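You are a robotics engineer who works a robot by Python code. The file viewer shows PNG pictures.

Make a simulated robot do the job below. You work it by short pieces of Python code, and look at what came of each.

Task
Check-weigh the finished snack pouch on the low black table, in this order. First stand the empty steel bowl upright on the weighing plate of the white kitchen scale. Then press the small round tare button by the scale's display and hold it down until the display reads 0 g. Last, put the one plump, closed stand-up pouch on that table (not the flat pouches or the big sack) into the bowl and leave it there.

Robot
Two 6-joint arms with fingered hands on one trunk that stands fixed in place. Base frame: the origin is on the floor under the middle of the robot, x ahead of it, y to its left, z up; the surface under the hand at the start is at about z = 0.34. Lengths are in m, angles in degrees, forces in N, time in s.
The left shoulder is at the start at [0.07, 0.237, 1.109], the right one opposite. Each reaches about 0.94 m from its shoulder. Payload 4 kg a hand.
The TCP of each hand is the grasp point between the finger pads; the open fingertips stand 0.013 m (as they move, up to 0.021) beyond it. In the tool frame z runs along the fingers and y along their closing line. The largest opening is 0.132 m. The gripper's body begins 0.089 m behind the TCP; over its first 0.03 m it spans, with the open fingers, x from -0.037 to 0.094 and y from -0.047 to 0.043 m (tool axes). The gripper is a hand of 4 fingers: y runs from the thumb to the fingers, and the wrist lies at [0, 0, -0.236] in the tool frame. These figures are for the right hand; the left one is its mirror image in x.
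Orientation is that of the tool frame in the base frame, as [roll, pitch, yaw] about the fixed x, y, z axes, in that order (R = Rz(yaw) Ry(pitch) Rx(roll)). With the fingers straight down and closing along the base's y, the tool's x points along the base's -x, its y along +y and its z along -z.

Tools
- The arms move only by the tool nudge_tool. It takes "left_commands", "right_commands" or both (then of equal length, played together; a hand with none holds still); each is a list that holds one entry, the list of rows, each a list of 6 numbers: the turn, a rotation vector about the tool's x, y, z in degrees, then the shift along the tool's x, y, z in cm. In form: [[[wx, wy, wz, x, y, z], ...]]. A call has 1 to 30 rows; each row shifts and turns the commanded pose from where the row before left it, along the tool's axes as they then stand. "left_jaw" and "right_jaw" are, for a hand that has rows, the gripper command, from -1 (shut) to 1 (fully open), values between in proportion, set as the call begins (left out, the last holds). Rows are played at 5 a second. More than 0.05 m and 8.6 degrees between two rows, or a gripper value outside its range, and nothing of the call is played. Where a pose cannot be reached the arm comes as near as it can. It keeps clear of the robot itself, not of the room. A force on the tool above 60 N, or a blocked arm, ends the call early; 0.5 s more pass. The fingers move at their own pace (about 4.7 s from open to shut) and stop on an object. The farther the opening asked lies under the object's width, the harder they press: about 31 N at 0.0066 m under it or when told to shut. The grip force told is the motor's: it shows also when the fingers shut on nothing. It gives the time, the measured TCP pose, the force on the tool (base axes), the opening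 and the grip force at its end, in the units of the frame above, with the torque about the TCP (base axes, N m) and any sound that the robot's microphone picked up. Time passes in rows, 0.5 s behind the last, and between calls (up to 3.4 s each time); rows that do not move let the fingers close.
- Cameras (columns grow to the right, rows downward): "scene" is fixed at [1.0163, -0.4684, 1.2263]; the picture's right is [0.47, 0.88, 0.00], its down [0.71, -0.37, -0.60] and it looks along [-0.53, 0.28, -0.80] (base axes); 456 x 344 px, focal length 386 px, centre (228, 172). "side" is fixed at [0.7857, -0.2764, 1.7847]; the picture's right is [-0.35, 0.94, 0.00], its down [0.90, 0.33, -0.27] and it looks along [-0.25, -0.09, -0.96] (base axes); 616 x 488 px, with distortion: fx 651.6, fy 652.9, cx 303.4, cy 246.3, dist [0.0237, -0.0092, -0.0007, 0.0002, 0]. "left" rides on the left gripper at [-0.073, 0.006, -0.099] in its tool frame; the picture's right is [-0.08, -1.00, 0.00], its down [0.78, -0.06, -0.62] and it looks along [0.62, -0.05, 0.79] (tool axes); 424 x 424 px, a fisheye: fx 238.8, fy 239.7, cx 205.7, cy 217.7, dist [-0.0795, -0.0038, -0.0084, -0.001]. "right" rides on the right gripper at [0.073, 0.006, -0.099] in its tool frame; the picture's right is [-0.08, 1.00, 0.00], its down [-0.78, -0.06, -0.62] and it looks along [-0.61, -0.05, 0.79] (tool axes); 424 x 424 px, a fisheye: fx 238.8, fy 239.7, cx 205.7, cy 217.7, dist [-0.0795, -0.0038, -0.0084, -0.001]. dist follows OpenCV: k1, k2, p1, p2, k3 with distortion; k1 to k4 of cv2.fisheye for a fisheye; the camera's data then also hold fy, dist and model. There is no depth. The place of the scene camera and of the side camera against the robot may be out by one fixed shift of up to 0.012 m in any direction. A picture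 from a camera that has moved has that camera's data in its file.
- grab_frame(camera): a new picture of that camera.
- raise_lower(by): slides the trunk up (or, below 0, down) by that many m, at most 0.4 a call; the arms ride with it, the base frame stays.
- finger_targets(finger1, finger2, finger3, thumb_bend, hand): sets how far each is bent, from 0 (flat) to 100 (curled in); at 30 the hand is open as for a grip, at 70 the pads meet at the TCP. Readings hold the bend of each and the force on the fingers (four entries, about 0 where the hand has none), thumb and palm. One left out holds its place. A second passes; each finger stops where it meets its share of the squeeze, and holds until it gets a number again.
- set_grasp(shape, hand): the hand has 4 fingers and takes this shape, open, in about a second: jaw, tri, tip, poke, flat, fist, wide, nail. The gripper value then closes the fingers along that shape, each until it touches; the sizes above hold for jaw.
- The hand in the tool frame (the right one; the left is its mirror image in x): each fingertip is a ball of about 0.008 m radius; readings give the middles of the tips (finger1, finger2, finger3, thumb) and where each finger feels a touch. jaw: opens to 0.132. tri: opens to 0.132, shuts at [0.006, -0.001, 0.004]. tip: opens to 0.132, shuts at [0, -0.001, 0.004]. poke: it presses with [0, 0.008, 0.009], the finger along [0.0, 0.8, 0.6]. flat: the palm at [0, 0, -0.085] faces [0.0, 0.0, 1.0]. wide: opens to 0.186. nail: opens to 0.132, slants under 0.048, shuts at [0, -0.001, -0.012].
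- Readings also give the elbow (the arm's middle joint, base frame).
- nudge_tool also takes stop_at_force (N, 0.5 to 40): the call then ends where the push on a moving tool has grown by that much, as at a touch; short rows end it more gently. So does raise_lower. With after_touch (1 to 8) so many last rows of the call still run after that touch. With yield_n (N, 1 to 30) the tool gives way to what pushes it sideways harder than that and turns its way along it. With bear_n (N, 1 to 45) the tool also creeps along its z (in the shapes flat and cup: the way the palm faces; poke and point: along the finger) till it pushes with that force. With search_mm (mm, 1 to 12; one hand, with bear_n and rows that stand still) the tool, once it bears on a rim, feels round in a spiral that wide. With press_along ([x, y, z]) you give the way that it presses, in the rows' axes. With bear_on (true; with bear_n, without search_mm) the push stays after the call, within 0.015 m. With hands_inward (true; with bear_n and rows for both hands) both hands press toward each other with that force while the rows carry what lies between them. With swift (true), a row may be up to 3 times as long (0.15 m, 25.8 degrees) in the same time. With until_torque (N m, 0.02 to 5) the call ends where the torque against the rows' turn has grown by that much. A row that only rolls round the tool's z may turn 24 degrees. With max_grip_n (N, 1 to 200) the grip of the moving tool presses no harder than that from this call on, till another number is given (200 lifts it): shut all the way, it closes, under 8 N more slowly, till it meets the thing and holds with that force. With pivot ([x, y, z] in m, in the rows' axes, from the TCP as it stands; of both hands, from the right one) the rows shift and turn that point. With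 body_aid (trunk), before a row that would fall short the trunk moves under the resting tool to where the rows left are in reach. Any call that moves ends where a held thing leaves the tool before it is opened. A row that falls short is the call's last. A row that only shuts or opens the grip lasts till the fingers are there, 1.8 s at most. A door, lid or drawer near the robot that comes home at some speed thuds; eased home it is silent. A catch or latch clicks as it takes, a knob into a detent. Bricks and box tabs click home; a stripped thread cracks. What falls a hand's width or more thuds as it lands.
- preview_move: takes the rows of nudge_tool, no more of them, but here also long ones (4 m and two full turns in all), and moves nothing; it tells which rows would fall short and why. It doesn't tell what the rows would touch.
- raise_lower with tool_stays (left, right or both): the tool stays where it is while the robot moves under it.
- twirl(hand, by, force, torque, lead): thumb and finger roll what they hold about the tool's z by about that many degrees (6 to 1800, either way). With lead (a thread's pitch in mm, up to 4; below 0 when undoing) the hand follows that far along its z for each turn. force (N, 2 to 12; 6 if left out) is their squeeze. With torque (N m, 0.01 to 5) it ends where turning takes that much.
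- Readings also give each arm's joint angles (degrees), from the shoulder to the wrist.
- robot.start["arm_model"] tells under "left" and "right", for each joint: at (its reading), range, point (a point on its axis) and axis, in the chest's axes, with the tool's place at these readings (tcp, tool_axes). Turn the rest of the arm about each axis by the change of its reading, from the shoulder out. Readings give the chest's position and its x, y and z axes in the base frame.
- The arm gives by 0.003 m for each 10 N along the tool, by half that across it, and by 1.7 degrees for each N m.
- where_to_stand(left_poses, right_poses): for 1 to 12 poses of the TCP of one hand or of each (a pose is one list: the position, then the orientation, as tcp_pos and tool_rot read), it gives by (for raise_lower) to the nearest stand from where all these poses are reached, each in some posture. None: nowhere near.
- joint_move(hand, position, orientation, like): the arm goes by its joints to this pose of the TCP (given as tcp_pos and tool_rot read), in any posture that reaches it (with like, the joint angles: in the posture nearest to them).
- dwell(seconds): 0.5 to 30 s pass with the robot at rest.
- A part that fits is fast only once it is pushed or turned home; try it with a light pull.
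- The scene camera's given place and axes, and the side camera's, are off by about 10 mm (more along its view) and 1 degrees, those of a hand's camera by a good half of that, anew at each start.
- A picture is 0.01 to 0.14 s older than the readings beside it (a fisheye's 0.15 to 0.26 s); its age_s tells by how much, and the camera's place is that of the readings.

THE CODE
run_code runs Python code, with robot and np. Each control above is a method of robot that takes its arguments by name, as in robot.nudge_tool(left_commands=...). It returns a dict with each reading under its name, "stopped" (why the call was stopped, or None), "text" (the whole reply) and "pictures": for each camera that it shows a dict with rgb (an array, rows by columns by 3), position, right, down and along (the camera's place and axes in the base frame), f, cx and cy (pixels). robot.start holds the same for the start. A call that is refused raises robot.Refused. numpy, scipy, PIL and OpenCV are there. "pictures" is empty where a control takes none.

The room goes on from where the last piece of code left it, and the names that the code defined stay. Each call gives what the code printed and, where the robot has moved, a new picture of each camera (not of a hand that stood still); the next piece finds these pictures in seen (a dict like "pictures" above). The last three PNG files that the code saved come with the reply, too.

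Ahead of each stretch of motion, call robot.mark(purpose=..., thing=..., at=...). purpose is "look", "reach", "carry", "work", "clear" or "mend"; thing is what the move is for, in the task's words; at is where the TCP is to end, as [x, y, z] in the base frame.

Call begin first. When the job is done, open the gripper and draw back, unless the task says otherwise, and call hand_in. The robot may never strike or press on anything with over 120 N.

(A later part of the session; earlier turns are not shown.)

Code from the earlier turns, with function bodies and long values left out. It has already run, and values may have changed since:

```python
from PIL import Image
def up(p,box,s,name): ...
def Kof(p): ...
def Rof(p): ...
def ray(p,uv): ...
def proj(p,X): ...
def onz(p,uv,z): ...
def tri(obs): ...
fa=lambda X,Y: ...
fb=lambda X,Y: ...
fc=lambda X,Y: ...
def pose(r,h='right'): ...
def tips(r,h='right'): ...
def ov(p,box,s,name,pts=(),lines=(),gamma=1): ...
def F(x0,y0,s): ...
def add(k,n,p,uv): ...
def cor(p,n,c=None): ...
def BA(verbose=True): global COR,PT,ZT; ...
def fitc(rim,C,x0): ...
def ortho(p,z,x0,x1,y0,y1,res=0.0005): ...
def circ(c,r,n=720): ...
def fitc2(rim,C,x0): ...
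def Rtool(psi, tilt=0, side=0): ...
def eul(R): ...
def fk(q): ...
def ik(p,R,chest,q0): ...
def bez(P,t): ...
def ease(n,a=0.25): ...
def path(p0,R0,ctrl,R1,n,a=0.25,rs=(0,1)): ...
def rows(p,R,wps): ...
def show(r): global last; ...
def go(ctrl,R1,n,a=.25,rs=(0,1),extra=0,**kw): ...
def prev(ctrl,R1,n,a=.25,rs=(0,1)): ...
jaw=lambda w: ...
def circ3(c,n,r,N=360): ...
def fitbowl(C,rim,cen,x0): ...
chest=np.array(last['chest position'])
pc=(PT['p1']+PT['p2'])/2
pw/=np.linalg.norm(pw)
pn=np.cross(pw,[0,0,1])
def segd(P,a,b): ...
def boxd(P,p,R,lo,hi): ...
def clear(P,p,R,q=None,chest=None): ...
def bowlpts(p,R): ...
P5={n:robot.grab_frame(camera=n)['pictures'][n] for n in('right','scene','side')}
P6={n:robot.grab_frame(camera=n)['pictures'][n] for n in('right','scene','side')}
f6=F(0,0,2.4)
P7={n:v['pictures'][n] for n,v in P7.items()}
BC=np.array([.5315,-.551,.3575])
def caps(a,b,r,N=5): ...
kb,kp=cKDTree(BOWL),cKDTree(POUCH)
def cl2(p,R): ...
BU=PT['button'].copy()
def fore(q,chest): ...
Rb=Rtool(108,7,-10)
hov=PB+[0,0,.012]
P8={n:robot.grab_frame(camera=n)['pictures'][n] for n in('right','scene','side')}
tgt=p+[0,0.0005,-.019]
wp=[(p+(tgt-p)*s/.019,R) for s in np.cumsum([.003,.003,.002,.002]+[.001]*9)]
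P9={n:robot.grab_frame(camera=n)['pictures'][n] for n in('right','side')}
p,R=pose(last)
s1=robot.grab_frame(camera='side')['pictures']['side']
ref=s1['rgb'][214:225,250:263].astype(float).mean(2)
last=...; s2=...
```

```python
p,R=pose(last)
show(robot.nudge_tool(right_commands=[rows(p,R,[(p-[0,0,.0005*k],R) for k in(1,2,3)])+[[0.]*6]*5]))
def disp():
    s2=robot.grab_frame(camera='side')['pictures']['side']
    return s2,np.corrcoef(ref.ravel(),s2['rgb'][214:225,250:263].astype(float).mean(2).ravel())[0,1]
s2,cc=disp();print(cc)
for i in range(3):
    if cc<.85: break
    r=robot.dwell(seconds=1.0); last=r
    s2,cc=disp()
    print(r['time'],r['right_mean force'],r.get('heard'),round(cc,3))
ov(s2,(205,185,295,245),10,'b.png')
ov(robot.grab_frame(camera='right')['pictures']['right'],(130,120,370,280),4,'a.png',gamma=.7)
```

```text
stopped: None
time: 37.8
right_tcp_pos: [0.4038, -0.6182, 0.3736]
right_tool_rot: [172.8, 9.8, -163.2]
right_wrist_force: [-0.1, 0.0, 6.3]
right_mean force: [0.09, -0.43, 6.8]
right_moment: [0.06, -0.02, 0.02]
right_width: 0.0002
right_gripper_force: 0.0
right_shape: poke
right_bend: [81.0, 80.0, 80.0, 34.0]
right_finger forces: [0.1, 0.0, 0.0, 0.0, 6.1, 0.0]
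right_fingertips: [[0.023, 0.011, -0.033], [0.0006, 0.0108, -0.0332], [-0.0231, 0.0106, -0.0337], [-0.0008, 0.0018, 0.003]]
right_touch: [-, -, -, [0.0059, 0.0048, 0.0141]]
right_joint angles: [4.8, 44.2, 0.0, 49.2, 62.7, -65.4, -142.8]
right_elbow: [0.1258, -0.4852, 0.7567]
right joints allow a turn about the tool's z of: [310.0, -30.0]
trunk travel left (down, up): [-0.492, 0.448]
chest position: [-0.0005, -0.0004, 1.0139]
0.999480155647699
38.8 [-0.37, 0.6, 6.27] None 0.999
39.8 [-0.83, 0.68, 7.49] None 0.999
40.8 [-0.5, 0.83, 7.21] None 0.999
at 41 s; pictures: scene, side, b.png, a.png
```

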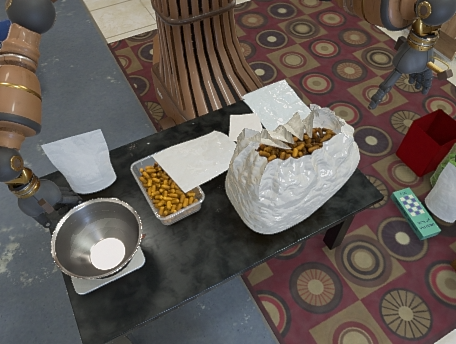

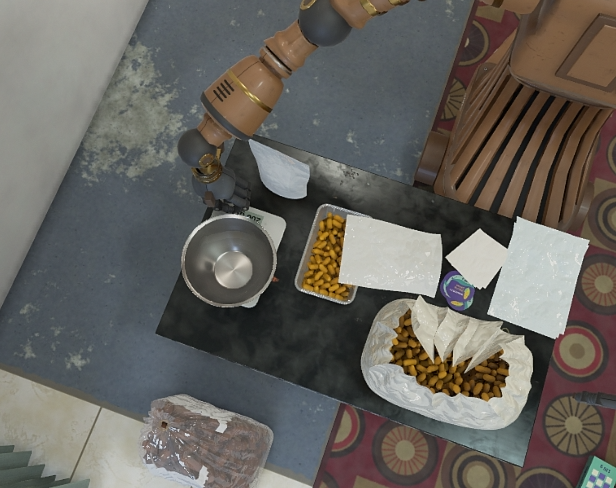

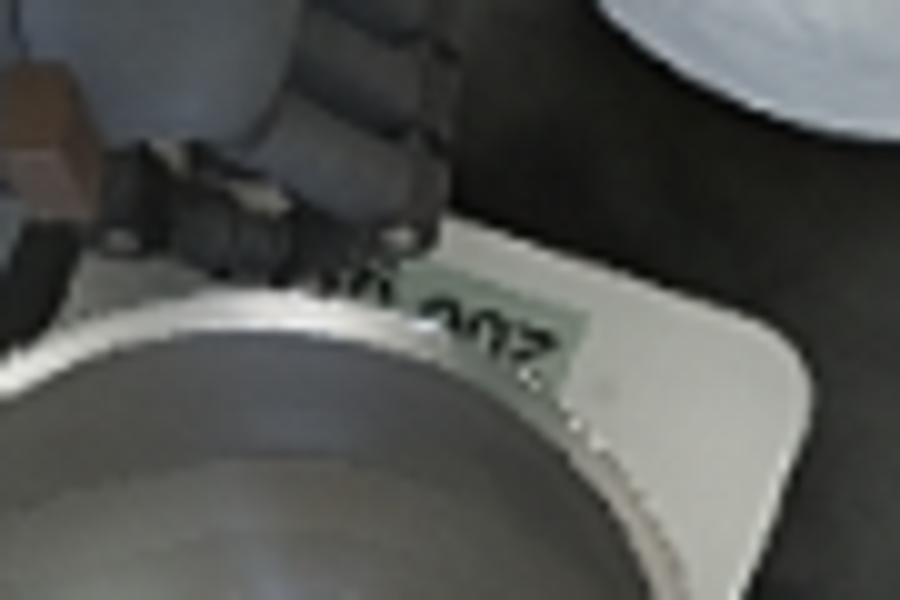

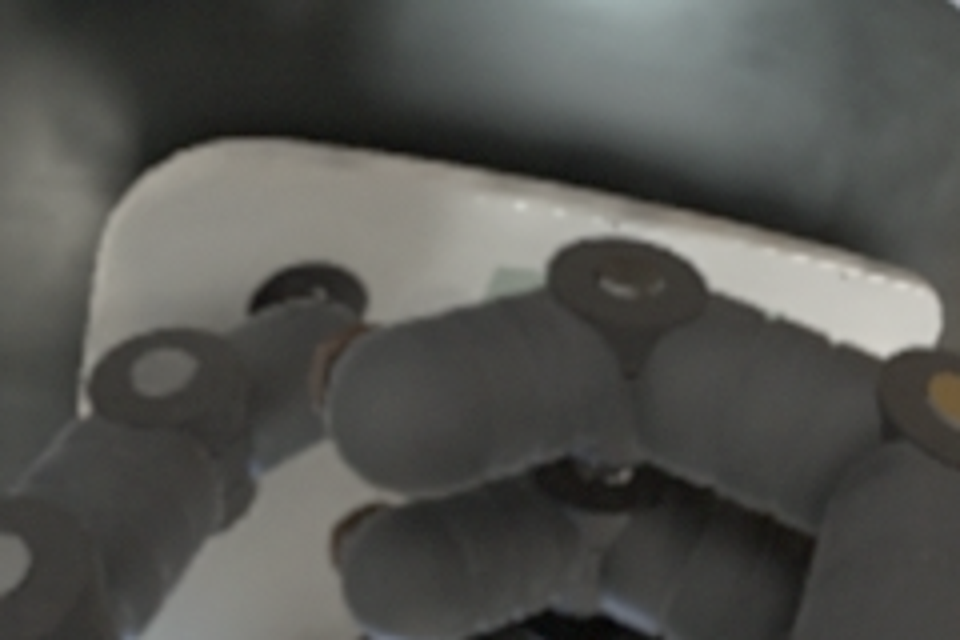

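```python
print(last['text'])
fr_=[robot.grab_frame(camera='right')['pictures']['right'] for i in range(8)]
A10=dict(fr_[0]);A10['rgb']=np.mean([f['rgb'] for f in fr_],0).astype(np.uint8)
ims=[ov(p_,b,14,None,gamma=.55) for p_,b in[(P8['right'],(183,166,229,212)),(P9['right'],(185,176,231,222)),(A10,(185,176,231,222))]]
Image.fromarray(np.hstack([np.array(i) for i in ims])).save('a.png')
p,R=pose(last);print('contact',p+R@[.0059,.0042,.0143],BU)
ims=[ortho(cor(p_,'right'),.358,.375,.43,-.645,-.585,.0001) for p_ in(P5['right'],P6['right'],P7['right'],P8['right'],P9['right'],A10)]
im=np.vstack([np.hstack(ims[:3]),np.hstack(ims[3:])]);Image.fromarray((255*(im/255)**.6).astype(np.uint8)).save('b.png')
```

```text
time: 40.8
left_tcp_pos: [0.5786, 0.2373, 0.5643]
left_tool_rot: [-180.0, 0.1, -179.9]
left_wrist_force: [-0.5, 0.5, -0.3]
left_mean force: [-0.22, -0.13, 0.12]
left_moment: [0.02, -0.02, -0.01]
left_width: 0.1316
left_gripper_force: 0.0
left_shape: jaw
left_bend: [30.0, 30.0, 30.0, 30.0]
left_finger forces: [0.1, 0.1, 0.1, 0.0, 0.0, 0.0]
left_fingertips: [[-0.0231, 0.074, 0.005], [0.0, 0.0741, 0.0049], [0.0229, 0.0744, 0.0049], [0.0004, -0.0761, 0.0039]]
left_joint angles: [25.1, 0.0, 0.0, 86.9, 0.0, -112.0, 90.0]
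left_elbow: [0.2496, 0.2372, 0.6996]
right_tcp_pos: [0.4037, -0.6177, 0.3736]
right_tool_rot: [172.7, 9.8, -163.2]
right_wrist_force: [0.0, 2.1, 6.4]
right_mean force: [-0.5, 0.83, 7.21]
right_moment: [0.01, 0.06, 0.04]
right_width: 0.0002
right_gripper_force: 0.1
right_shape: poke
right_bend: [81.0, 80.0, 80.0, 34.0]
right_finger forces: [0.0, 0.0, 0.1, 0.0, 6.8, 0.1]
right_fingertips: [[0.023, 0.011, -0.033], [0.0006, 0.0108, -0.0332], [-0.0231, 0.0106, -0.0337], [-0.0001, 0.0008, 0.0029]]
right_touch: [-, -, -, [0.0062, 0.0028, 0.0143]]
right_joint angles: [4.7, 44.2, 0.0, 49.3, 62.7, -65.4, -142.7]
right_elbow: [0.1222, -0.4861, 0.7563]
trunk travel left (down, up): [-0.492, 0.448]
chest position: [-0.0005, -0.0003, 1.0139]
chest axes: [[1.0, -0.0001, 0.0002], [0.0001, 1.0, -0.0007], [-0.0002, 0.0007, 1.0]]
contact [ 0.3986 -0.613   0.3591] [ 0.4029 -0.6166  0.3596]
at 41 s; pictures: a.png, b.png
```

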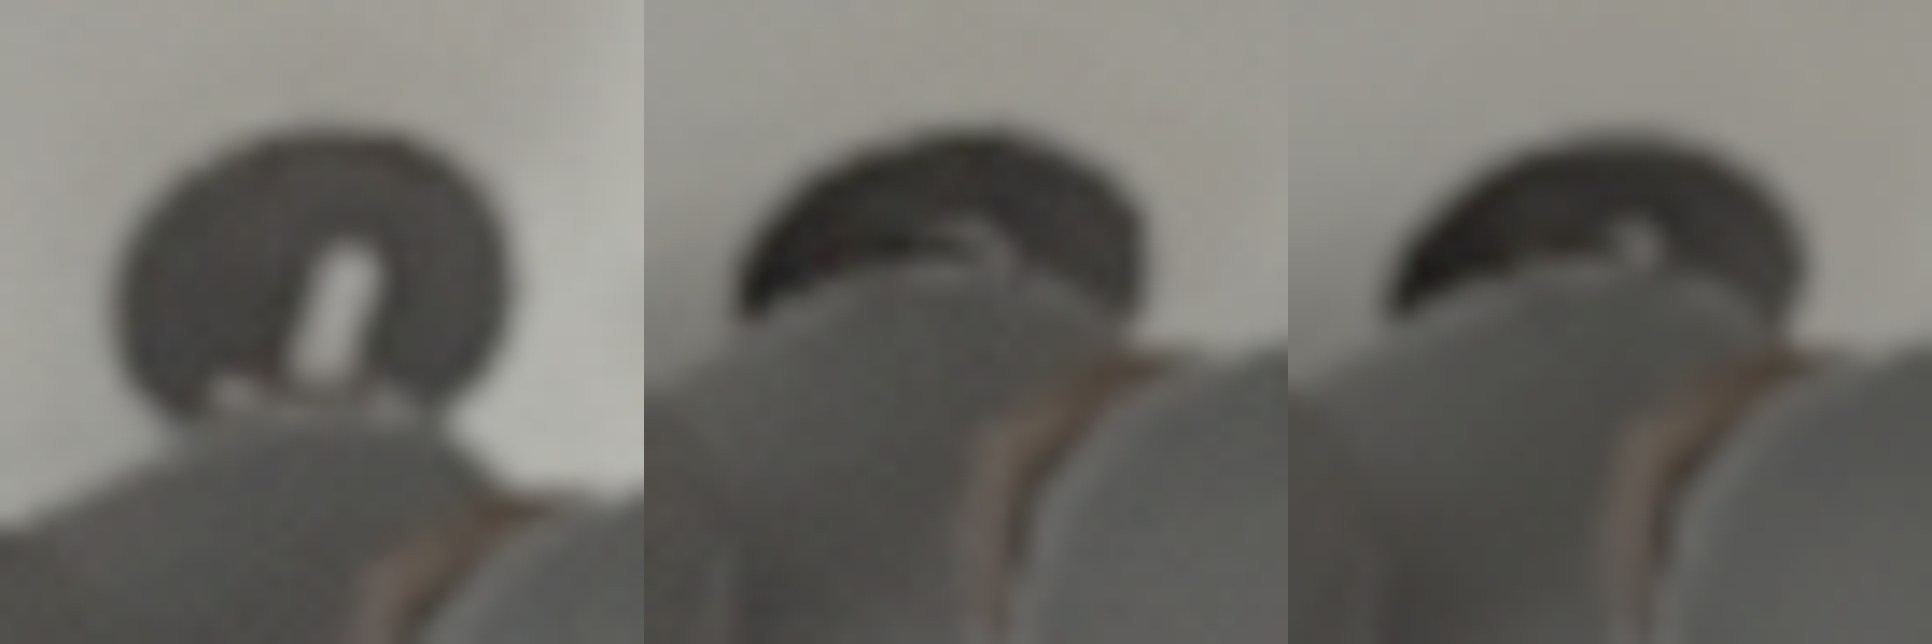

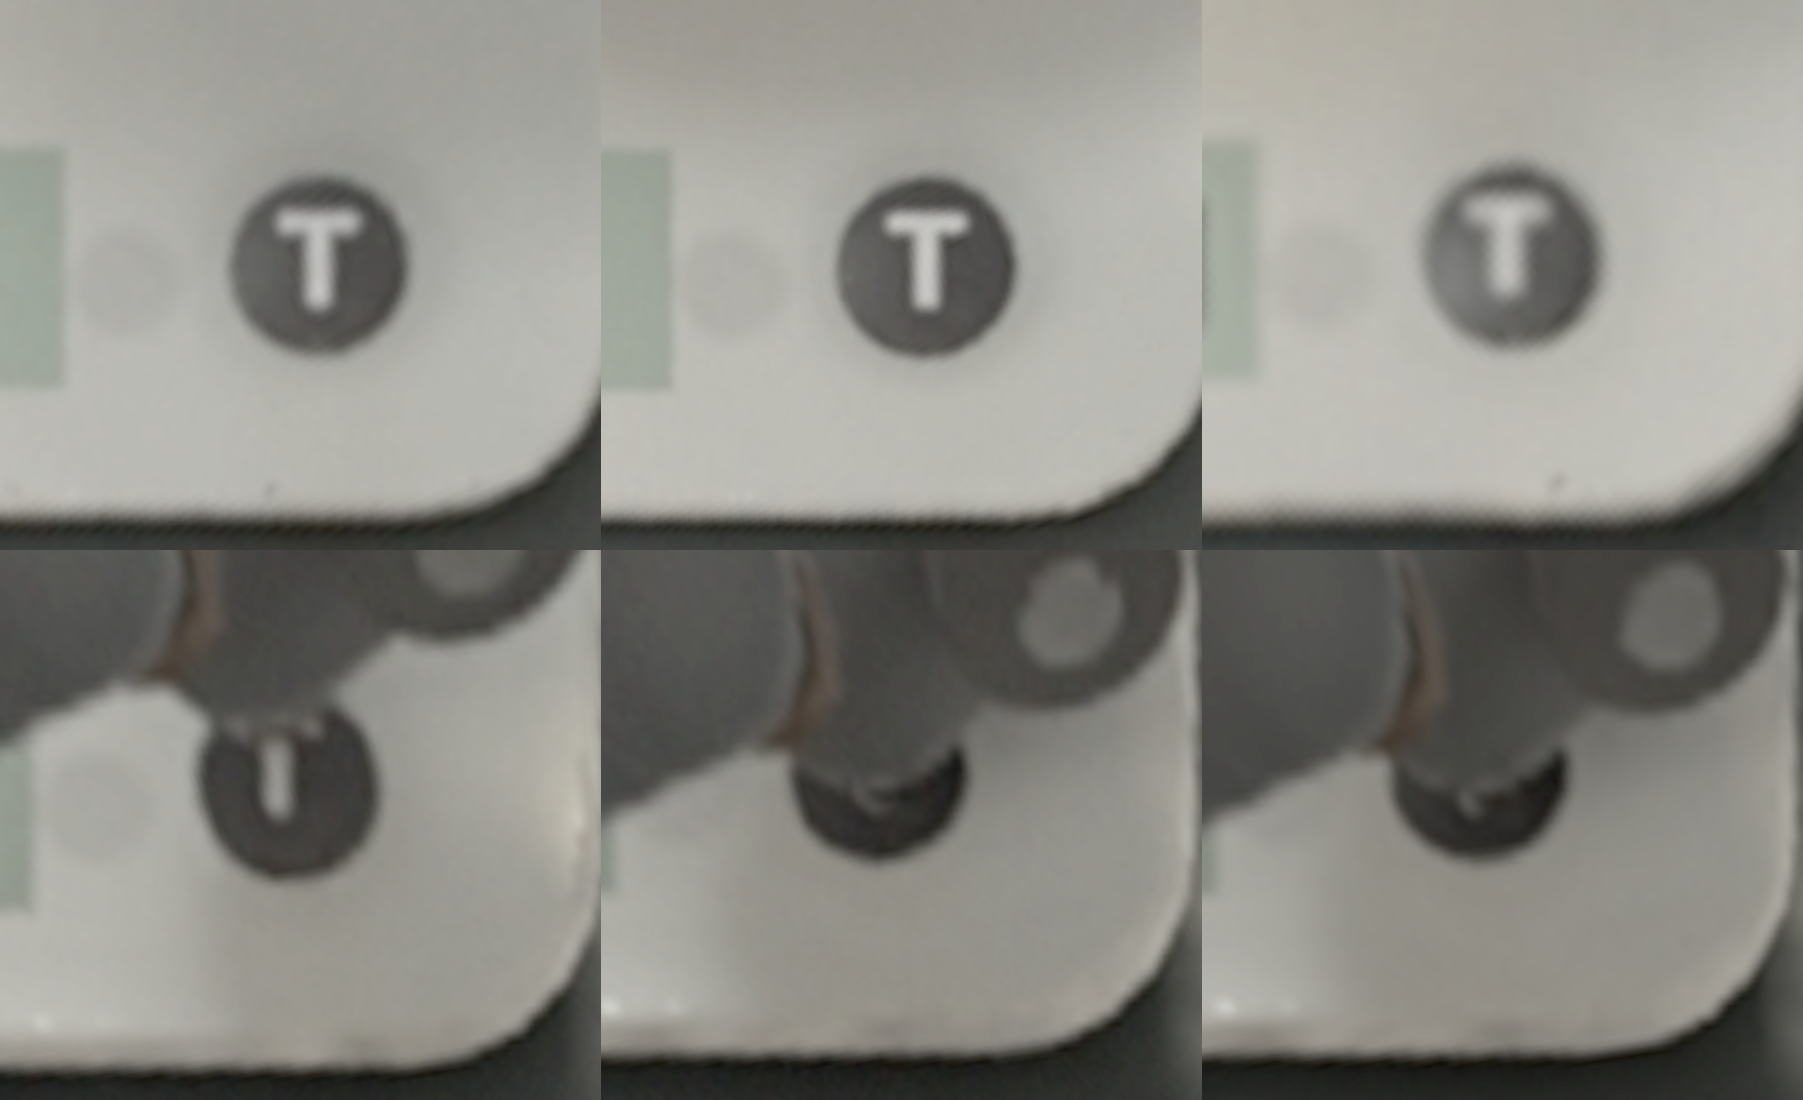

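```python
s2,cc=disp();print(cc)
if cc>.85:
    p,R=pose(last)
    show(robot.nudge_tool(right_commands=[rows(p,R,[(p-[0,0,.0009*k],R) for k in(1,2,3)])+[[0.]*6]*7]))
    s2,cc=disp();print(cc)
    for i in range(2):
        if cc<.85: break
        r=robot.dwell(seconds=1.0); last=r
        s2,cc=disp()
        print(r['time'],r['right_mean force'],r.get('heard'),round(cc,3))
ov(s2,(205,185,295,245),10,'b.png')
P11=robot.grab_frame(camera='right')['pictures']['right']
ims=[ortho(cor(p_,'right'),.358,.375,.43,-.645,-.585,.0001) for p_ in(P8['right'],A10,P11)]
im=np.hstack(ims);Image.fromarray((255*(im/255)**.6).astype(np.uint8)).save('a.png')
```

```text
0.9990584475192481
stopped: None
time: 42.9
right_tcp_pos: [0.4035, -0.618, 0.3724]
right_tool_rot: [172.8, 9.9, -163.2]
right_wrist_force: [0.7, -0.6, 9.5]
right_mean force: [0.26, -0.17, 10.14]
right_moment: [0.08, 0.06, -0.01]
right_width: 0.0002
right_gripper_force: 0.0
right_shape: poke
right_bend: [81.0, 80.0, 80.0, 34.0]
right_finger forces: [0.0, 0.0, 0.1, 0.0, 10.1, 0.0]
right_fingertips: [[0.023, 0.011, -0.033], [0.0006, 0.0108, -0.0332], [-0.0231, 0.0106, -0.0337], [-0.0001, 0.0007, 0.0024]]
right_touch: [-, -, -, [0.0059, 0.0039, 0.0135]]
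right_joint angles: [4.9, 44.1, 0.0, 48.9, 62.7, -65.3, -143.0]
right_elbow: [0.1245, -0.4877, 0.7546]
right joints allow a turn about the tool's z of: [310.0, -30.0]
trunk travel left (down, up): [-0.492, 0.448]
chest position: [-0.0007, -0.0, 1.0139]
0.9992046822696624
43.9 [0.3, 0.59, 10.88] None 0.999
44.9 [0.31, 1.06, 11.22] None 0.999
at 45 s; pictures: scene, side, b.png, a.png
```

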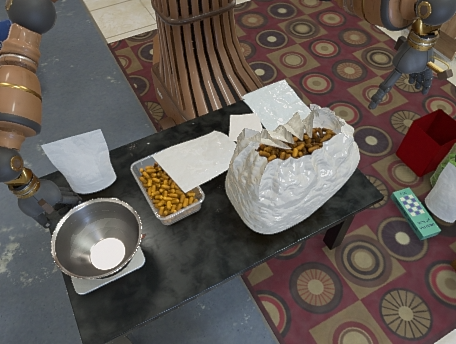

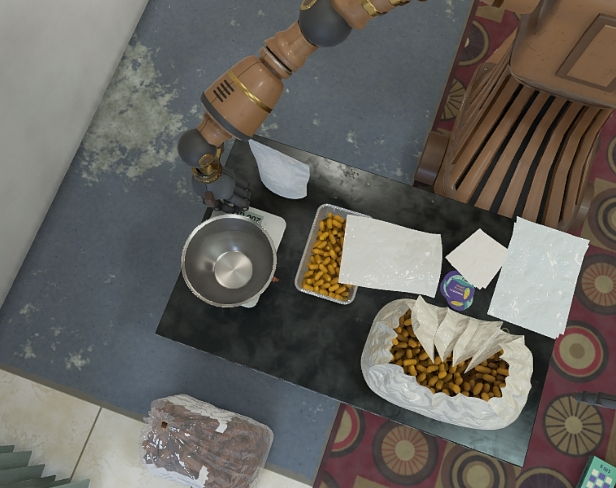

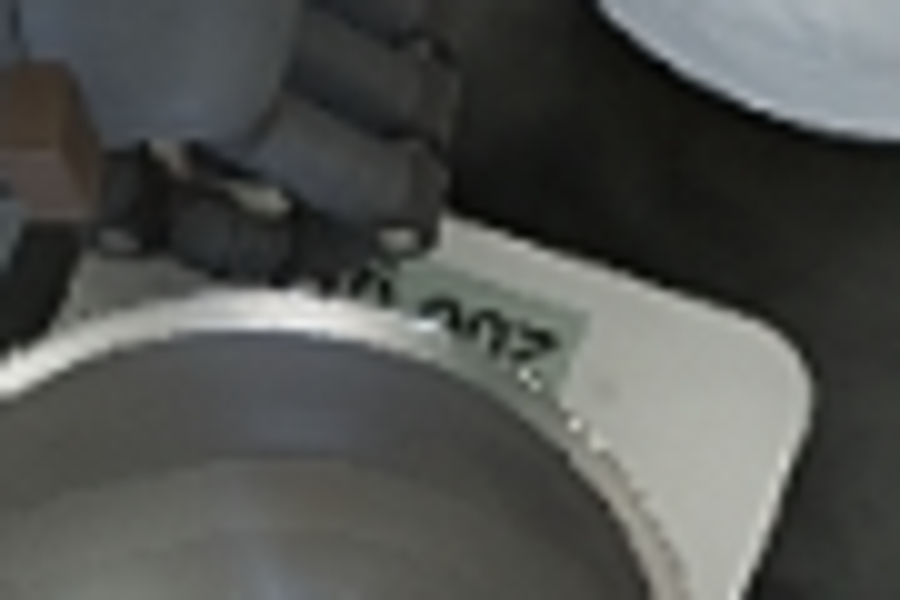

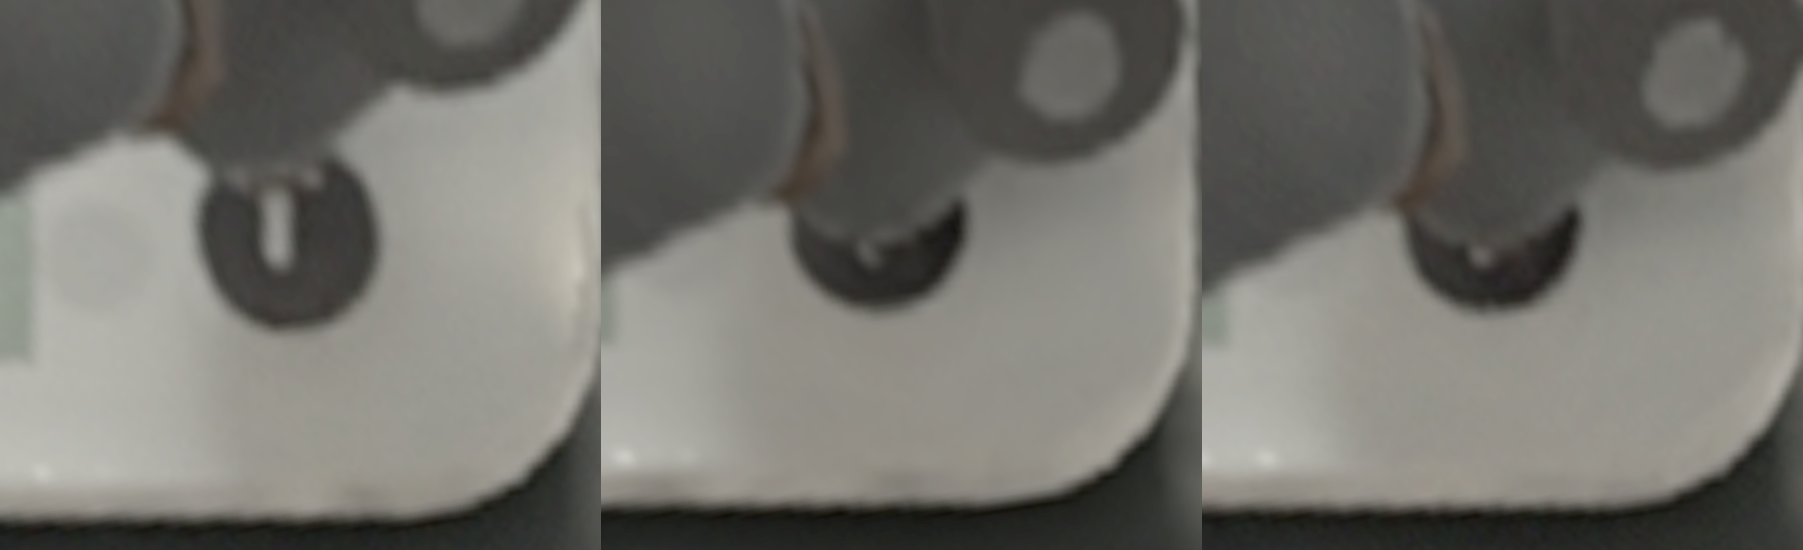

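```python
p,R=pose(last)
robot.mark(purpose='clear',thing='tare button',at=[float(x) for x in hov])
r=go([hov],Rb,3,extra=2)
s2,cc=disp();print(cc)
ov(s2,(205,185,295,245),10,'b.png')
P12=robot.grab_frame(camera='right')['pictures']['right']
ov(P12,(130,120,370,280),4,'a.png',gamma=.7)
```

```text
stopped: None
time: 46.4
right_tcp_pos: [0.4035, -0.618, 0.3786]
right_tool_rot: [173.1, 10.0, -163.3]
right_wrist_force: [0.2, -1.4, 0.9]
right_mean force: [-0.09, -0.21, 1.46]
right_moment: [0.0, 0.03, 0.01]
right_width: 0.0002
right_gripper_force: 0.1
right_shape: poke
right_bend: [81.0, 80.0, 80.0, 34.0]
right_finger forces: [0.1, 0.1, 0.1, 0.0, 0.9, 0.0]
right_fingertips: [[0.023, 0.011, -0.033], [0.0006, 0.0108, -0.0332], [-0.0231, 0.0106, -0.0337], [0.0006, -0.0028, 0.0061]]
right_touch: [-, -, -, [0.0061, -0.0022, 0.0177]]
right_joint angles: [3.0, 45.0, 0.0, 51.8, 63.5, -65.1, -141.3]
right_elbow: [0.1162, -0.4915, 0.7562]
right joints allow a turn about the tool's z of: [310.0, -30.0]
trunk travel left (down, up): [-0.492, 0.448]
chest position: [0.0009, 0.0002, 1.0137]
0.9990163279380427
at 46 s; pictures: scene, right, side, b.png, a.png
```

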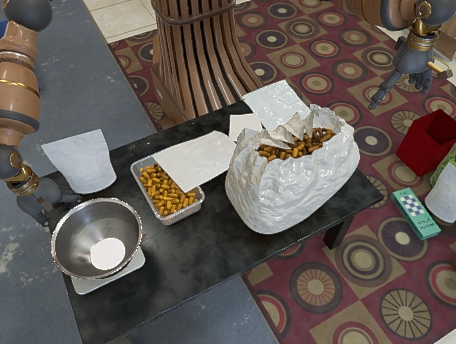

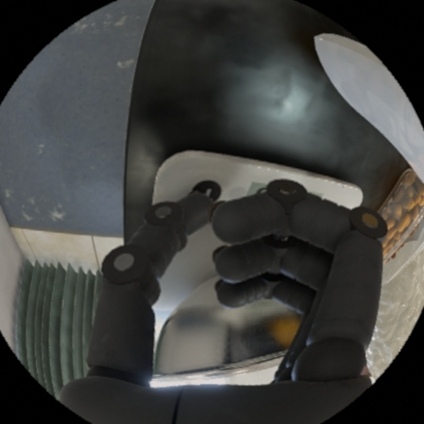

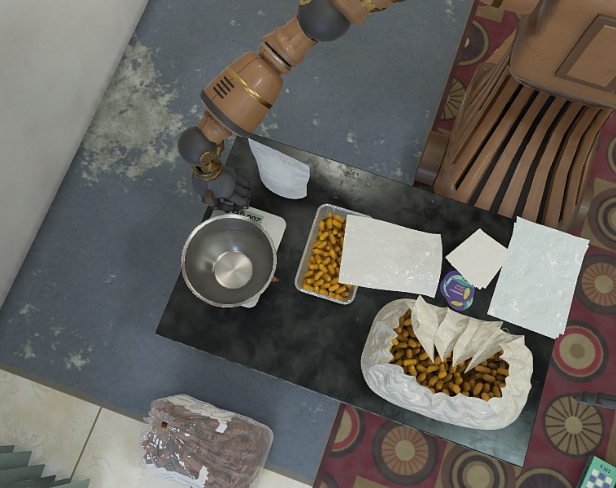

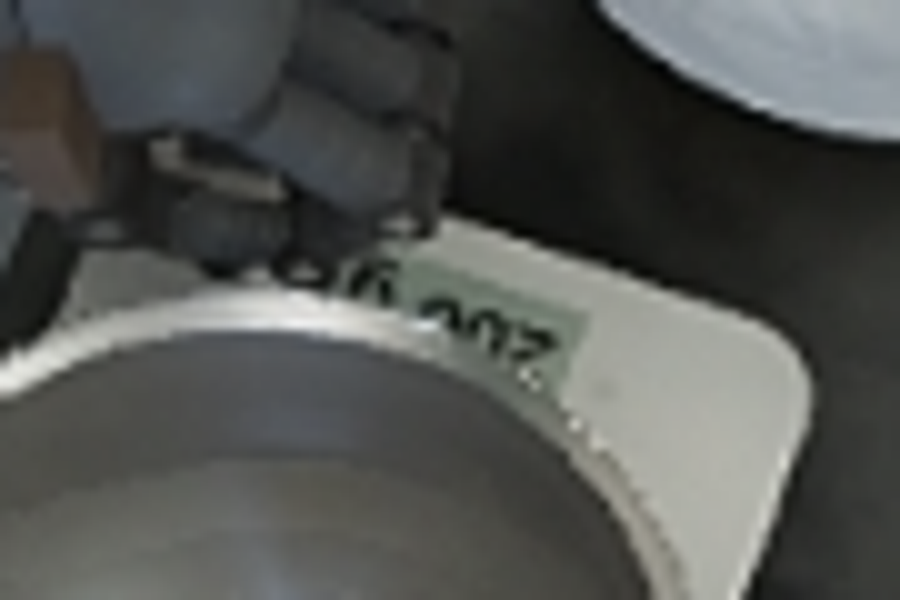

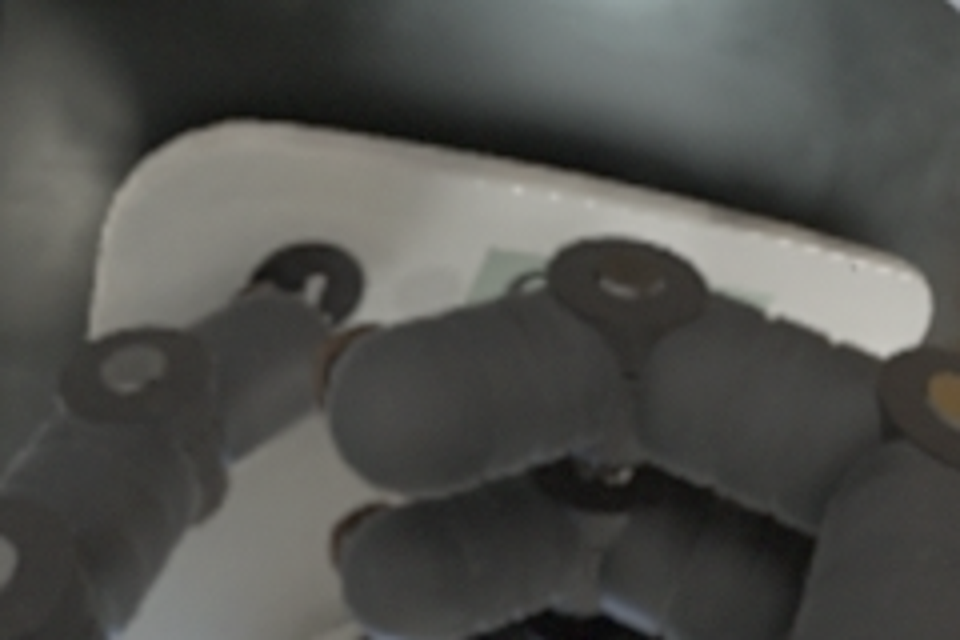

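```python
p,R=pose(last)
r=go([p+[0,0,.008]],None,2,a=0,extra=2)
s2,cc=disp();print(cc)
ov(s2,(205,185,295,245),10,'b.png')
P13=robot.grab_frame(camera='right')['pictures']['right']
ov(P13,(130,120,370,280),4,'a.png',gamma=.7)
ims=[ortho(cor(p_,'right'),.358,.375,.43,-.645,-.585,.0001) for p_ in(P8['right'],P12,P13)]
im=np.hstack(ims);Image.fromarray((255*(im/255)**.6).astype(np.uint8)).save('c.png')
```

```text
stopped: None
time: 47.5
right_tcp_pos: [0.402, -0.6175, 0.3859]
right_tool_rot: [173.1, 10.0, -163.3]
right_wrist_force: [-0.1, 0.7, -1.0]
right_mean force: [-0.09, 0.7, 0.45]
right_moment: [0.0, -0.04, 0.0]
right_width: 0.0002
right_gripper_force: 0.1
right_shape: poke
right_bend: [81.0, 80.0, 80.0, 34.0]
right_finger forces: [0.1, 0.0, 0.1, 0.1, 0.0, 0.0]
right_fingertips: [[0.023, 0.011, -0.033], [0.0006, 0.0108, -0.0332], [-0.0231, 0.0106, -0.0337], [-0.0002, -0.0003, 0.0029]]
right_joint angles: [1.8, 46.0, 0.0, 54.0, 64.3, -65.6, -139.9]
right_elbow: [0.1079, -0.4955, 0.762]
right joints allow a turn about the tool's z of: [310.0, -30.0]
trunk travel left (down, up): [-0.492, 0.448]
chest position: [0.0009, 0.0001, 1.0138]
0.6798515097942226
at 47 s; pictures: scene, right, side, b.png, a.png, c.png
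```

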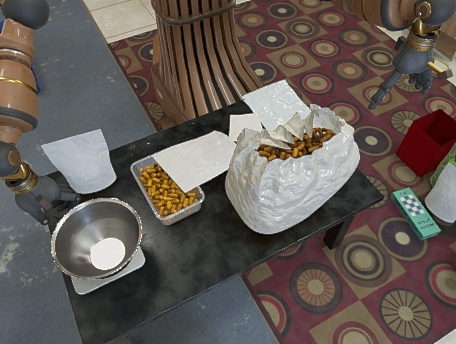

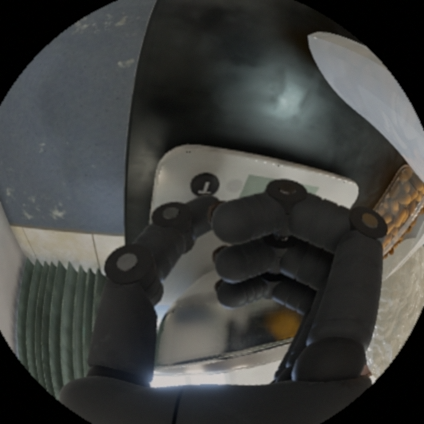

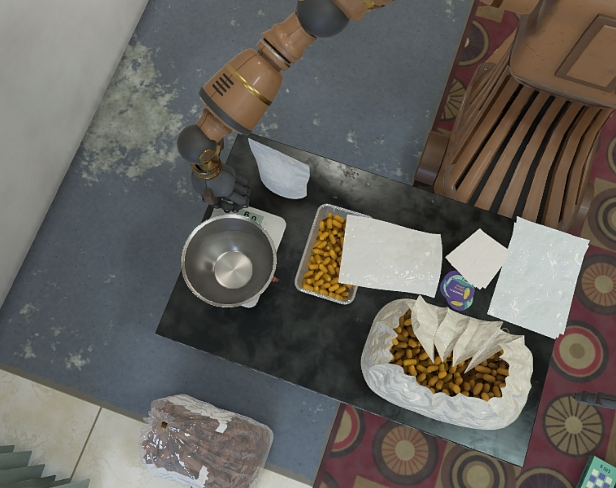

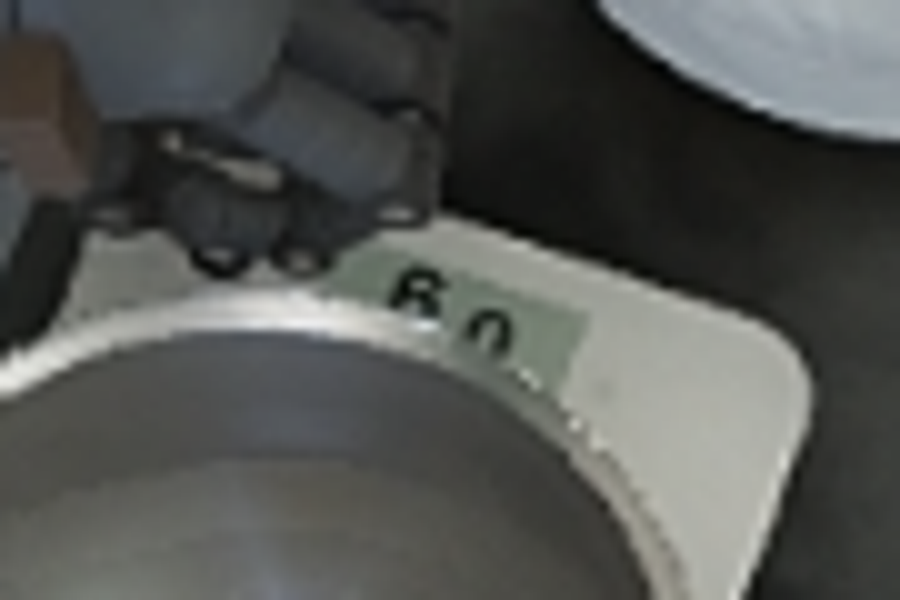

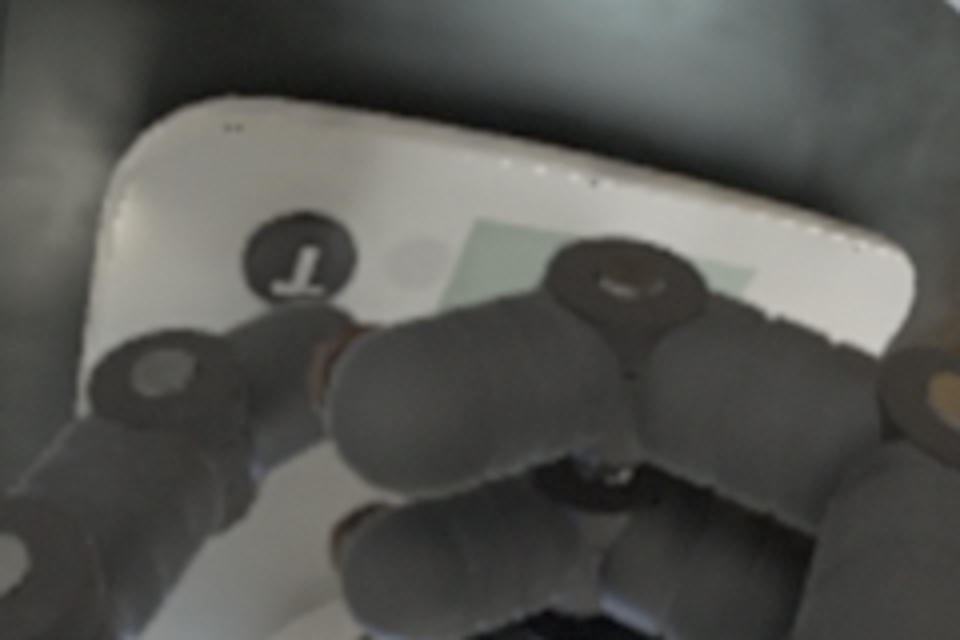

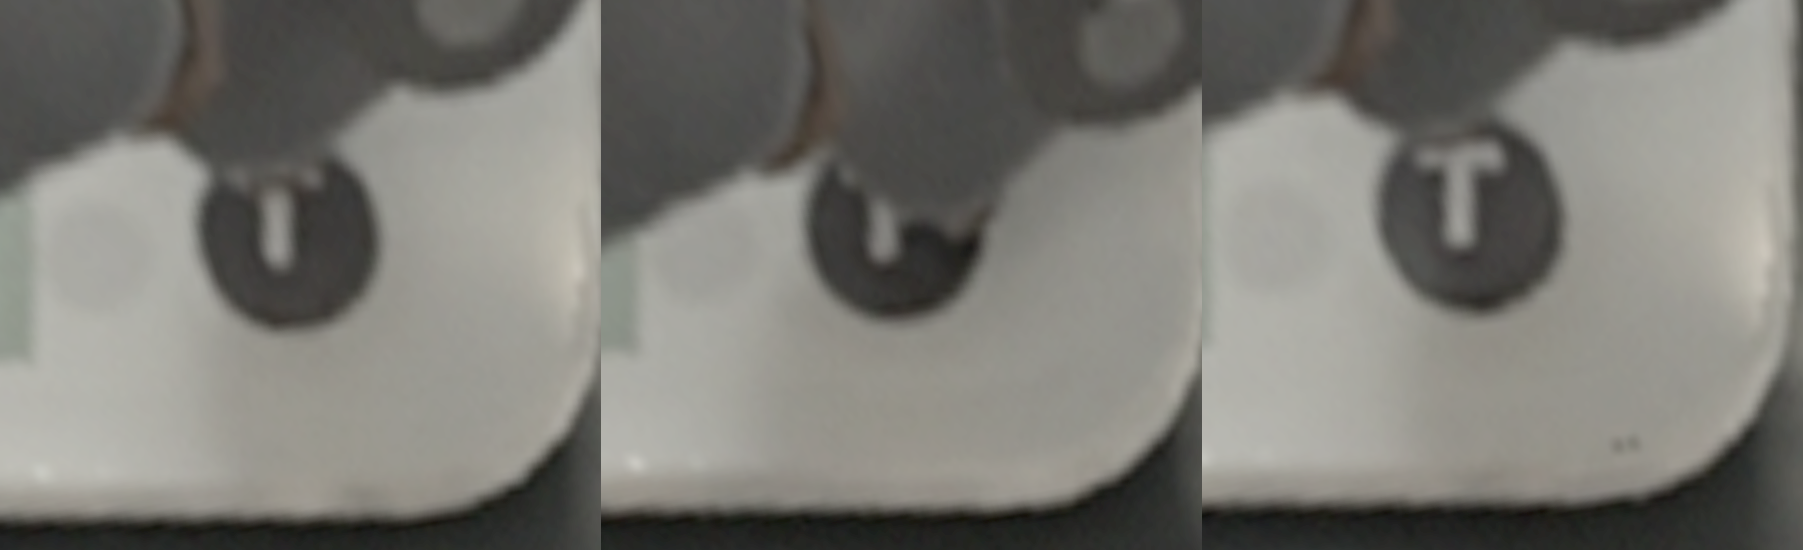

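```python
p,R=pose(last)
for dz in np.arange(0,.21,.015): print(round(dz,3),np.round(cl2(p+[0,0,dz],R),3),end=' | ')
print()
# pouch profile from edge-on hand picture
c8=cor(P8['right'],'right')
sil=[f6(*x) for x in[(740,92),(750,130),(775,180),(810,228),(860,272),(920,315),(970,368),(1012,420)]]
for uv in sil:
    d=ray(c8,uv);o=[]
    for w in(-.03,-.015,0):
        t=((pc+pw*w-c8['position'])@pw)/(d@pw);X=c8['position']+t*d;o.append((round((X-pc)@pn,3),round(X[2]-.3385,3)))
    print(o)
ch2=chest+[0,0,.2]
for nm,a,b in[('up',p+[0,0,.2],R),('pre',np.r_[pc[:2],.585],Rtool(-6.3)),('grasp',np.r_[pc[:2],.495],Rtool(-6.3)),('lift',np.array([.34,-.52,.63]),Rtool(-6.3,10)),('over',np.array([.43,-.54,.61]),Rtool(-10,40)),('place',np.array([.44,-.535,.49]),Rtool(-10,45)),('back',np.array([.36,-.52,.58]),Rtool(-10,45))]:
    print(nm,*ik(a,b,ch2,last['right_joint angles']))
```

```text
0.0 [0.02  0.021] | 0.015 [0.017 0.021] | 0.03 [0.013 0.022] | 0.045 [0.015 0.026] | 0.06 [0.023 0.03 ] | 0.075 [0.035 0.034] | 0.09 [0.048 0.038] | 0.105 [0.061 0.041] | 0.12 [0.072 0.045] | 0.135 [0.084 0.049] | 0.15 [0.097 0.056] | 0.165 [0.111 0.062] | 0.18 [0.124 0.069] | 0.195 [0.138 0.077] | 
[(-0.019, -0.05), (-0.026, -0.077), (-0.032, -0.104)]
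[(-0.003, -0.033), (-0.007, -0.057), (-0.011, -0.081)]
[(0.012, -0.009), (0.01, -0.029), (0.007, -0.05)]
[(0.02, 0.015), (0.019, -0.002), (0.018, -0.019)]
[(0.022, 0.038), (0.021, 0.024), (0.02, 0.011)]
[(0.02, 0.059), (0.019, 0.049), (0.018, 0.038)]
[(0.021, 0.077), (0.02, 0.069), (0.019, 0.061)]
[(0.021, 0.092), (0.02, 0.086), (0.019, 0.08)]
up [   0.4   46.8    0.    55.9   64.9  -65.8 -138.6] 0.0
pre [-24.5  47.7   0.   91.5  47.3 -66.6   7.5] 0.0
grasp [-14.7  35.    0.   72.4  39.2 -61.2  -5.1] 0.0
lift [-31.   57.2   0.   99.7  49.7 -55.   16.9] 0.0
over [-26.3  44.4   0.   89.   30.1 -24.1  20.5] 0.0
place [-10.2  27.9   0.   56.2  83.5  -9.3 -53.5] 0.0
back [ -36.8   39.1    0.    89.   164.     9.4 -118.6] 1.01
at 47 s; pictures: none, as the robot has not moved
```

```python
for dz in(.12,.15):
    ch2=chest+[0,0,dz];print('dz',dz)
    for nm,a,b in[('pre',np.r_[pc[:2],.58],Rtool(-6.3)),('grasp',np.r_[pc[:2],.495],Rtool(-6.3)),('lift',np.array([.325,-.52,.60]),Rtool(-6.3,3)),('lift2',np.array([.37,-.53,.625]),Rtool(-6.3,12))]:
        print('  ',nm,*ik(a,b,ch2,last['right_joint angles']))
    for psi in(-45,-30,-6,10,25):
        Rr=Rtool(psi,42);uu=np.array([np.cos(np.radians(psi)),np.sin(np.radians(psi)),0])
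        a=BC+uu*.02+[0,0,.025]-Rr[:,2]*.16
        print('  ',psi,[ik(x,Rr,ch2,[-10,30,0,70,40,-30,0]) for x in(a+[0,0,.08],a,a-Rr[:,2]*.08+[0,0,.02])])
```

```text
dz 0.12
   pre [-34.8  66.3   0.  103.7  58.8 -61.6  20.6] 0.0
   grasp [-23.4  46.    0.   89.7  46.1 -66.4   6. ] 0.0
   lift [-36.8  72.3   0.  105.7  61.1 -56.5  24.6] 0.0
   lift2 [-41.4  82.1   0.  106.6  60.8 -42.4  32.6] 0.0
   -45 [(array([-14.8,  26.2,   0. , 101.8, -10.6, -61.2,  60.9]), 0.0), (array([-11.4,  20. ,   0. ,  86.4, -17.6, -48.9,  62.5]), 0.0), (array([-20.9,  21.6,   0. , 108.6, -16.1, -62.7,  61.9]), 0.0)]
   -30 [(array([-22.6,  37.6,   0. , 102.7,   1.4, -47.6,  54.4]), 0.0), (array([-17.4,  28.2,   0. ,  87.3,  -4. , -36.5,  49.3]), 0.0), (array([-30.8,  37.2,   0. , 109.7,  -4.6, -48.2,  60.6]), 0.0)]
   -6 [(array([-30.4,  53.7,   0. ,  95.3,  32.3, -22.5,  25.8]), 0.0), (array([-20.7,  39.8,   0. ,  79.5,  46.1, -19.5,  -4.2]), 0.0), (array([-42.9,  60.2,   0. , 100.6,   8.8, -16.9,  55.9]), 0.0)]
   10 [(array([-28.3,  57.9,   0. ,  84.6,  90.6, -20.6, -39.9]), 0.0), (array([-16.2,  43.7,   0. ,  67.8,  94.7, -26.8, -61.8]), 0.0), (array([-41.7,  65.3,   0. ,  87.8, 121.5, -10.5, -63.4]), 0.0)]
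   25 [(array([-18.4,  56.4,   0. ,  70.5, 111. , -38.8, -75.2]), 0.0), (array([ -4.9,  44.2,   0. ,  50.5, 105.9, -45.3, -89.6]), 0.0), (array([-28.4,  61.6,   0. ,  70.7, 128.5, -35.7, -87.5]), 0.0)]
dz 0.15
   pre [-29.8  57.3   0.   99.2  53.4 -65.4  14.8] 0.0
   grasp [-20.2  41.3   0.   83.7  43.1 -65.1   1.8] 0.0
   lift [-30.8  61.3   0.  101.4  55.1 -62.3  17.8] 0.0
   lift2 [-31.7  66.3   0.  102.6  55.1 -52.7  21.7] 0.0
   -45 [(array([-13.8,  23.6,   0. ,  96.4, -13.1, -56.6,  61.1]), 0.0), (array([ -9.4,  18.2,   0. ,  79.5, -20.6, -44.1,  64.2]), 0.0), (array([-20. ,  19.3,   0. , 103.1, -18.5, -58. ,  62.4]), 0.0)]
   -30 [(array([-20.8,  33.6,   0. ,  97.3,  -0.6, -43.6,  51.9]), 0.0), (array([-14.9,  25.5,   0. ,  80.5,  -6.2, -31.9,  48.6]), 0.0), (array([-28.8,  32.8,   0. , 104.3,  -6.6, -44.2,  57.9]), 0.0)]
   -6 [(array([-26.5,  47.6,   0. ,  89.8,  37.1, -21.8,  14.2]), 0.0), (array([-17. ,  36. ,   0. ,  72.4,  53.9, -17.7, -16.9]), 0.0), (array([-37.5,  52.1,   0. ,  95.2,  21.7, -16. ,  34.8]), 0.0)]
   10 [(array([-23.5,  51.7,   0. ,  79. ,  91. , -23.6, -47.6]), 0.0), (array([-11.6,  39.8,   0. ,  59.7,  98.3, -28.4, -71.5]), 0.0), (array([-34.7,  57.1,   0. ,  82.2, 111.2, -16.2, -61.8]), 0.0)]
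   25 [(array([-13.5,  51.2,   0. ,  64.1, 108. , -41.5, -79.5]), 0.0), (array([  1.8,  40.5,   0. ,  39. , 106. , -47.6, -98.1]), 0.0), (array([-21.9,  55.5,   0. ,  64.3, 121.9, -39.7, -88.9]), 0.0)]
at 47 s; pictures: none, as the robot has not moved
```

```python
p,R=pose(last)
robot.mark(purpose='clear',thing='tare button',at=[float(x) for x in p+[0,0,.15]])
show(robot.raise_lower(by=0.15))
Rk=Rtool(-6.3); preP=np.r_[pc[0]-.002,pc[1],.578]
if last['stopped'] is None:
    robot.mark(purpose='reach',thing='plump, closed stand-up pouch',at=[float(preP[0]),float(preP[1]),.495])
    show(robot.set_grasp(shape='jaw',hand='right'))
    chest=np.array(last['chest position']);p,R=pose(last)
    ctrl=[p+[-.01,.015,.06],preP+[.025,-.02,.03],preP]
    tt=np.array([[.023,.074,.005],[-.023,.074,.005],[0,-.076,.004],[0,-.05,.012],[0,-.02,.005]])
    m=[min(kp.query(a+tt@b.T)[0].min()-.012,*cl2(a,b)) for a,b in path(p,R,ctrl,Rk,17,a=.18)]
    print(np.round(m,3))
    t=prev(ctrl,Rk,17,a=.18)
    if min(m)>.012 and 'every row' in t:
        r=go(ctrl,Rk,17,a=.18,right_jaw=jaw(.085))
```

```text
stopped: None
time: 49.8
right_tcp_pos: [0.4028, -0.6171, 0.5351]
right_tool_rot: [173.0, 10.0, -163.3]
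right_wrist_force: [-0.2, 0.6, 1.1]
right_moment: [-0.01, -0.01, 0.01]
right_width: 0.0002
right_gripper_force: 0.0
right_shape: poke
right_bend: [81.0, 80.0, 80.0, 34.0]
right_finger forces: [0.0, 0.0, 0.0, 0.0, 0.1, 0.0]
right_fingertips: [[0.023, 0.011, -0.033], [0.0006, 0.0108, -0.0332], [-0.0231, 0.0106, -0.0337], [-0.0002, -0.0003, 0.0029]]
right_joint angles: [1.9, 45.9, 0.0, 53.8, 64.2, -65.6, -140.0]
right_elbow: [0.106, -0.4934, 0.9116]
trunk travel left (down, up): [-0.642, 0.298]
chest position: [0.0016, 0.0008, 1.1643]
stopped: None
time: 50.7
right_tcp_pos: [0.4034, -0.6181, 0.5351]
right_tool_rot: [173.1, 10.0, -163.3]
right_wrist_force: [-0.3, 0.0, -0.5]
right_moment: [-0.02, 0.0, 0.02]
right_width: 0.1314
right_gripper_force: 0.0
right_shape: jaw
right_bend: [31.0, 31.0, 31.0, 31.0]
right_finger forces: [0.0, 0.0, 0.1, 0.0, 0.0, 0.0]
right_fingertips: [[0.0223, 0.0718, 0.0059], [-0.0001, 0.0724, 0.0063], [-0.0228, 0.0724, 0.0063], [-0.0002, -0.0713, 0.0045]]
right_joint angles: [1.7, 46.0, 0.0, 54.0, 64.3, -65.6, -140.0]
right_elbow: [0.106, -0.4934, 0.9116]
trunk travel left (down, up): [-0.642, 0.298]
chest position: [0.0014, 0.001, 1.1643]
[0.041 0.045 0.052 0.06  0.066 0.072 0.059 0.044 0.03  0.021 0.02  0.023
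 0.027 0.025 0.023 0.023 0.022]
every row is in reach
right fingertips at the last pose, as now bent (base frame): [[0.377, -0.503, 0.573], [0.375, -0.526, 0.573], [0.372, -0.549, 0.573], [0.232, -0.511, 0.574]]
stopped: None
time: 54.5
right_tcp_pos: [0.303, -0.519, 0.5782]
right_tool_rot: [179.9, 0.0, 84.0]
right_wrist_force: [0.7, 0.2, -0.2]
right_moment: [0.0, 0.02, 0.03]
right_width: 0.0852
right_gripper_force: 0.1
right_shape: jaw
right_bend: [45.0, 44.0, 44.0, 44.0]
right_finger forces: [0.1, 0.1, 0.1, 0.0, 0.1, 0.1]
right_fingertips: [[0.0236, 0.0502, 0.0049], [0.0002, 0.0507, 0.0049], [-0.023, 0.0505, 0.0047], [0.0003, -0.0519, 0.0039]]
right_joint angles: [-29.5, 56.2, 0.0, 98.3, 52.7, -65.3, 13.5]
right_elbow: [-0.0016, -0.5342, 0.9735]
right joints allow a turn about the tool's z of: [150.0, -180.0]
trunk travel left (down, up): [-0.642, 0.298]
chest position: [0.0013, 0.001, 1.1643]
at 55 s; pictures: scene, right, left, side
```

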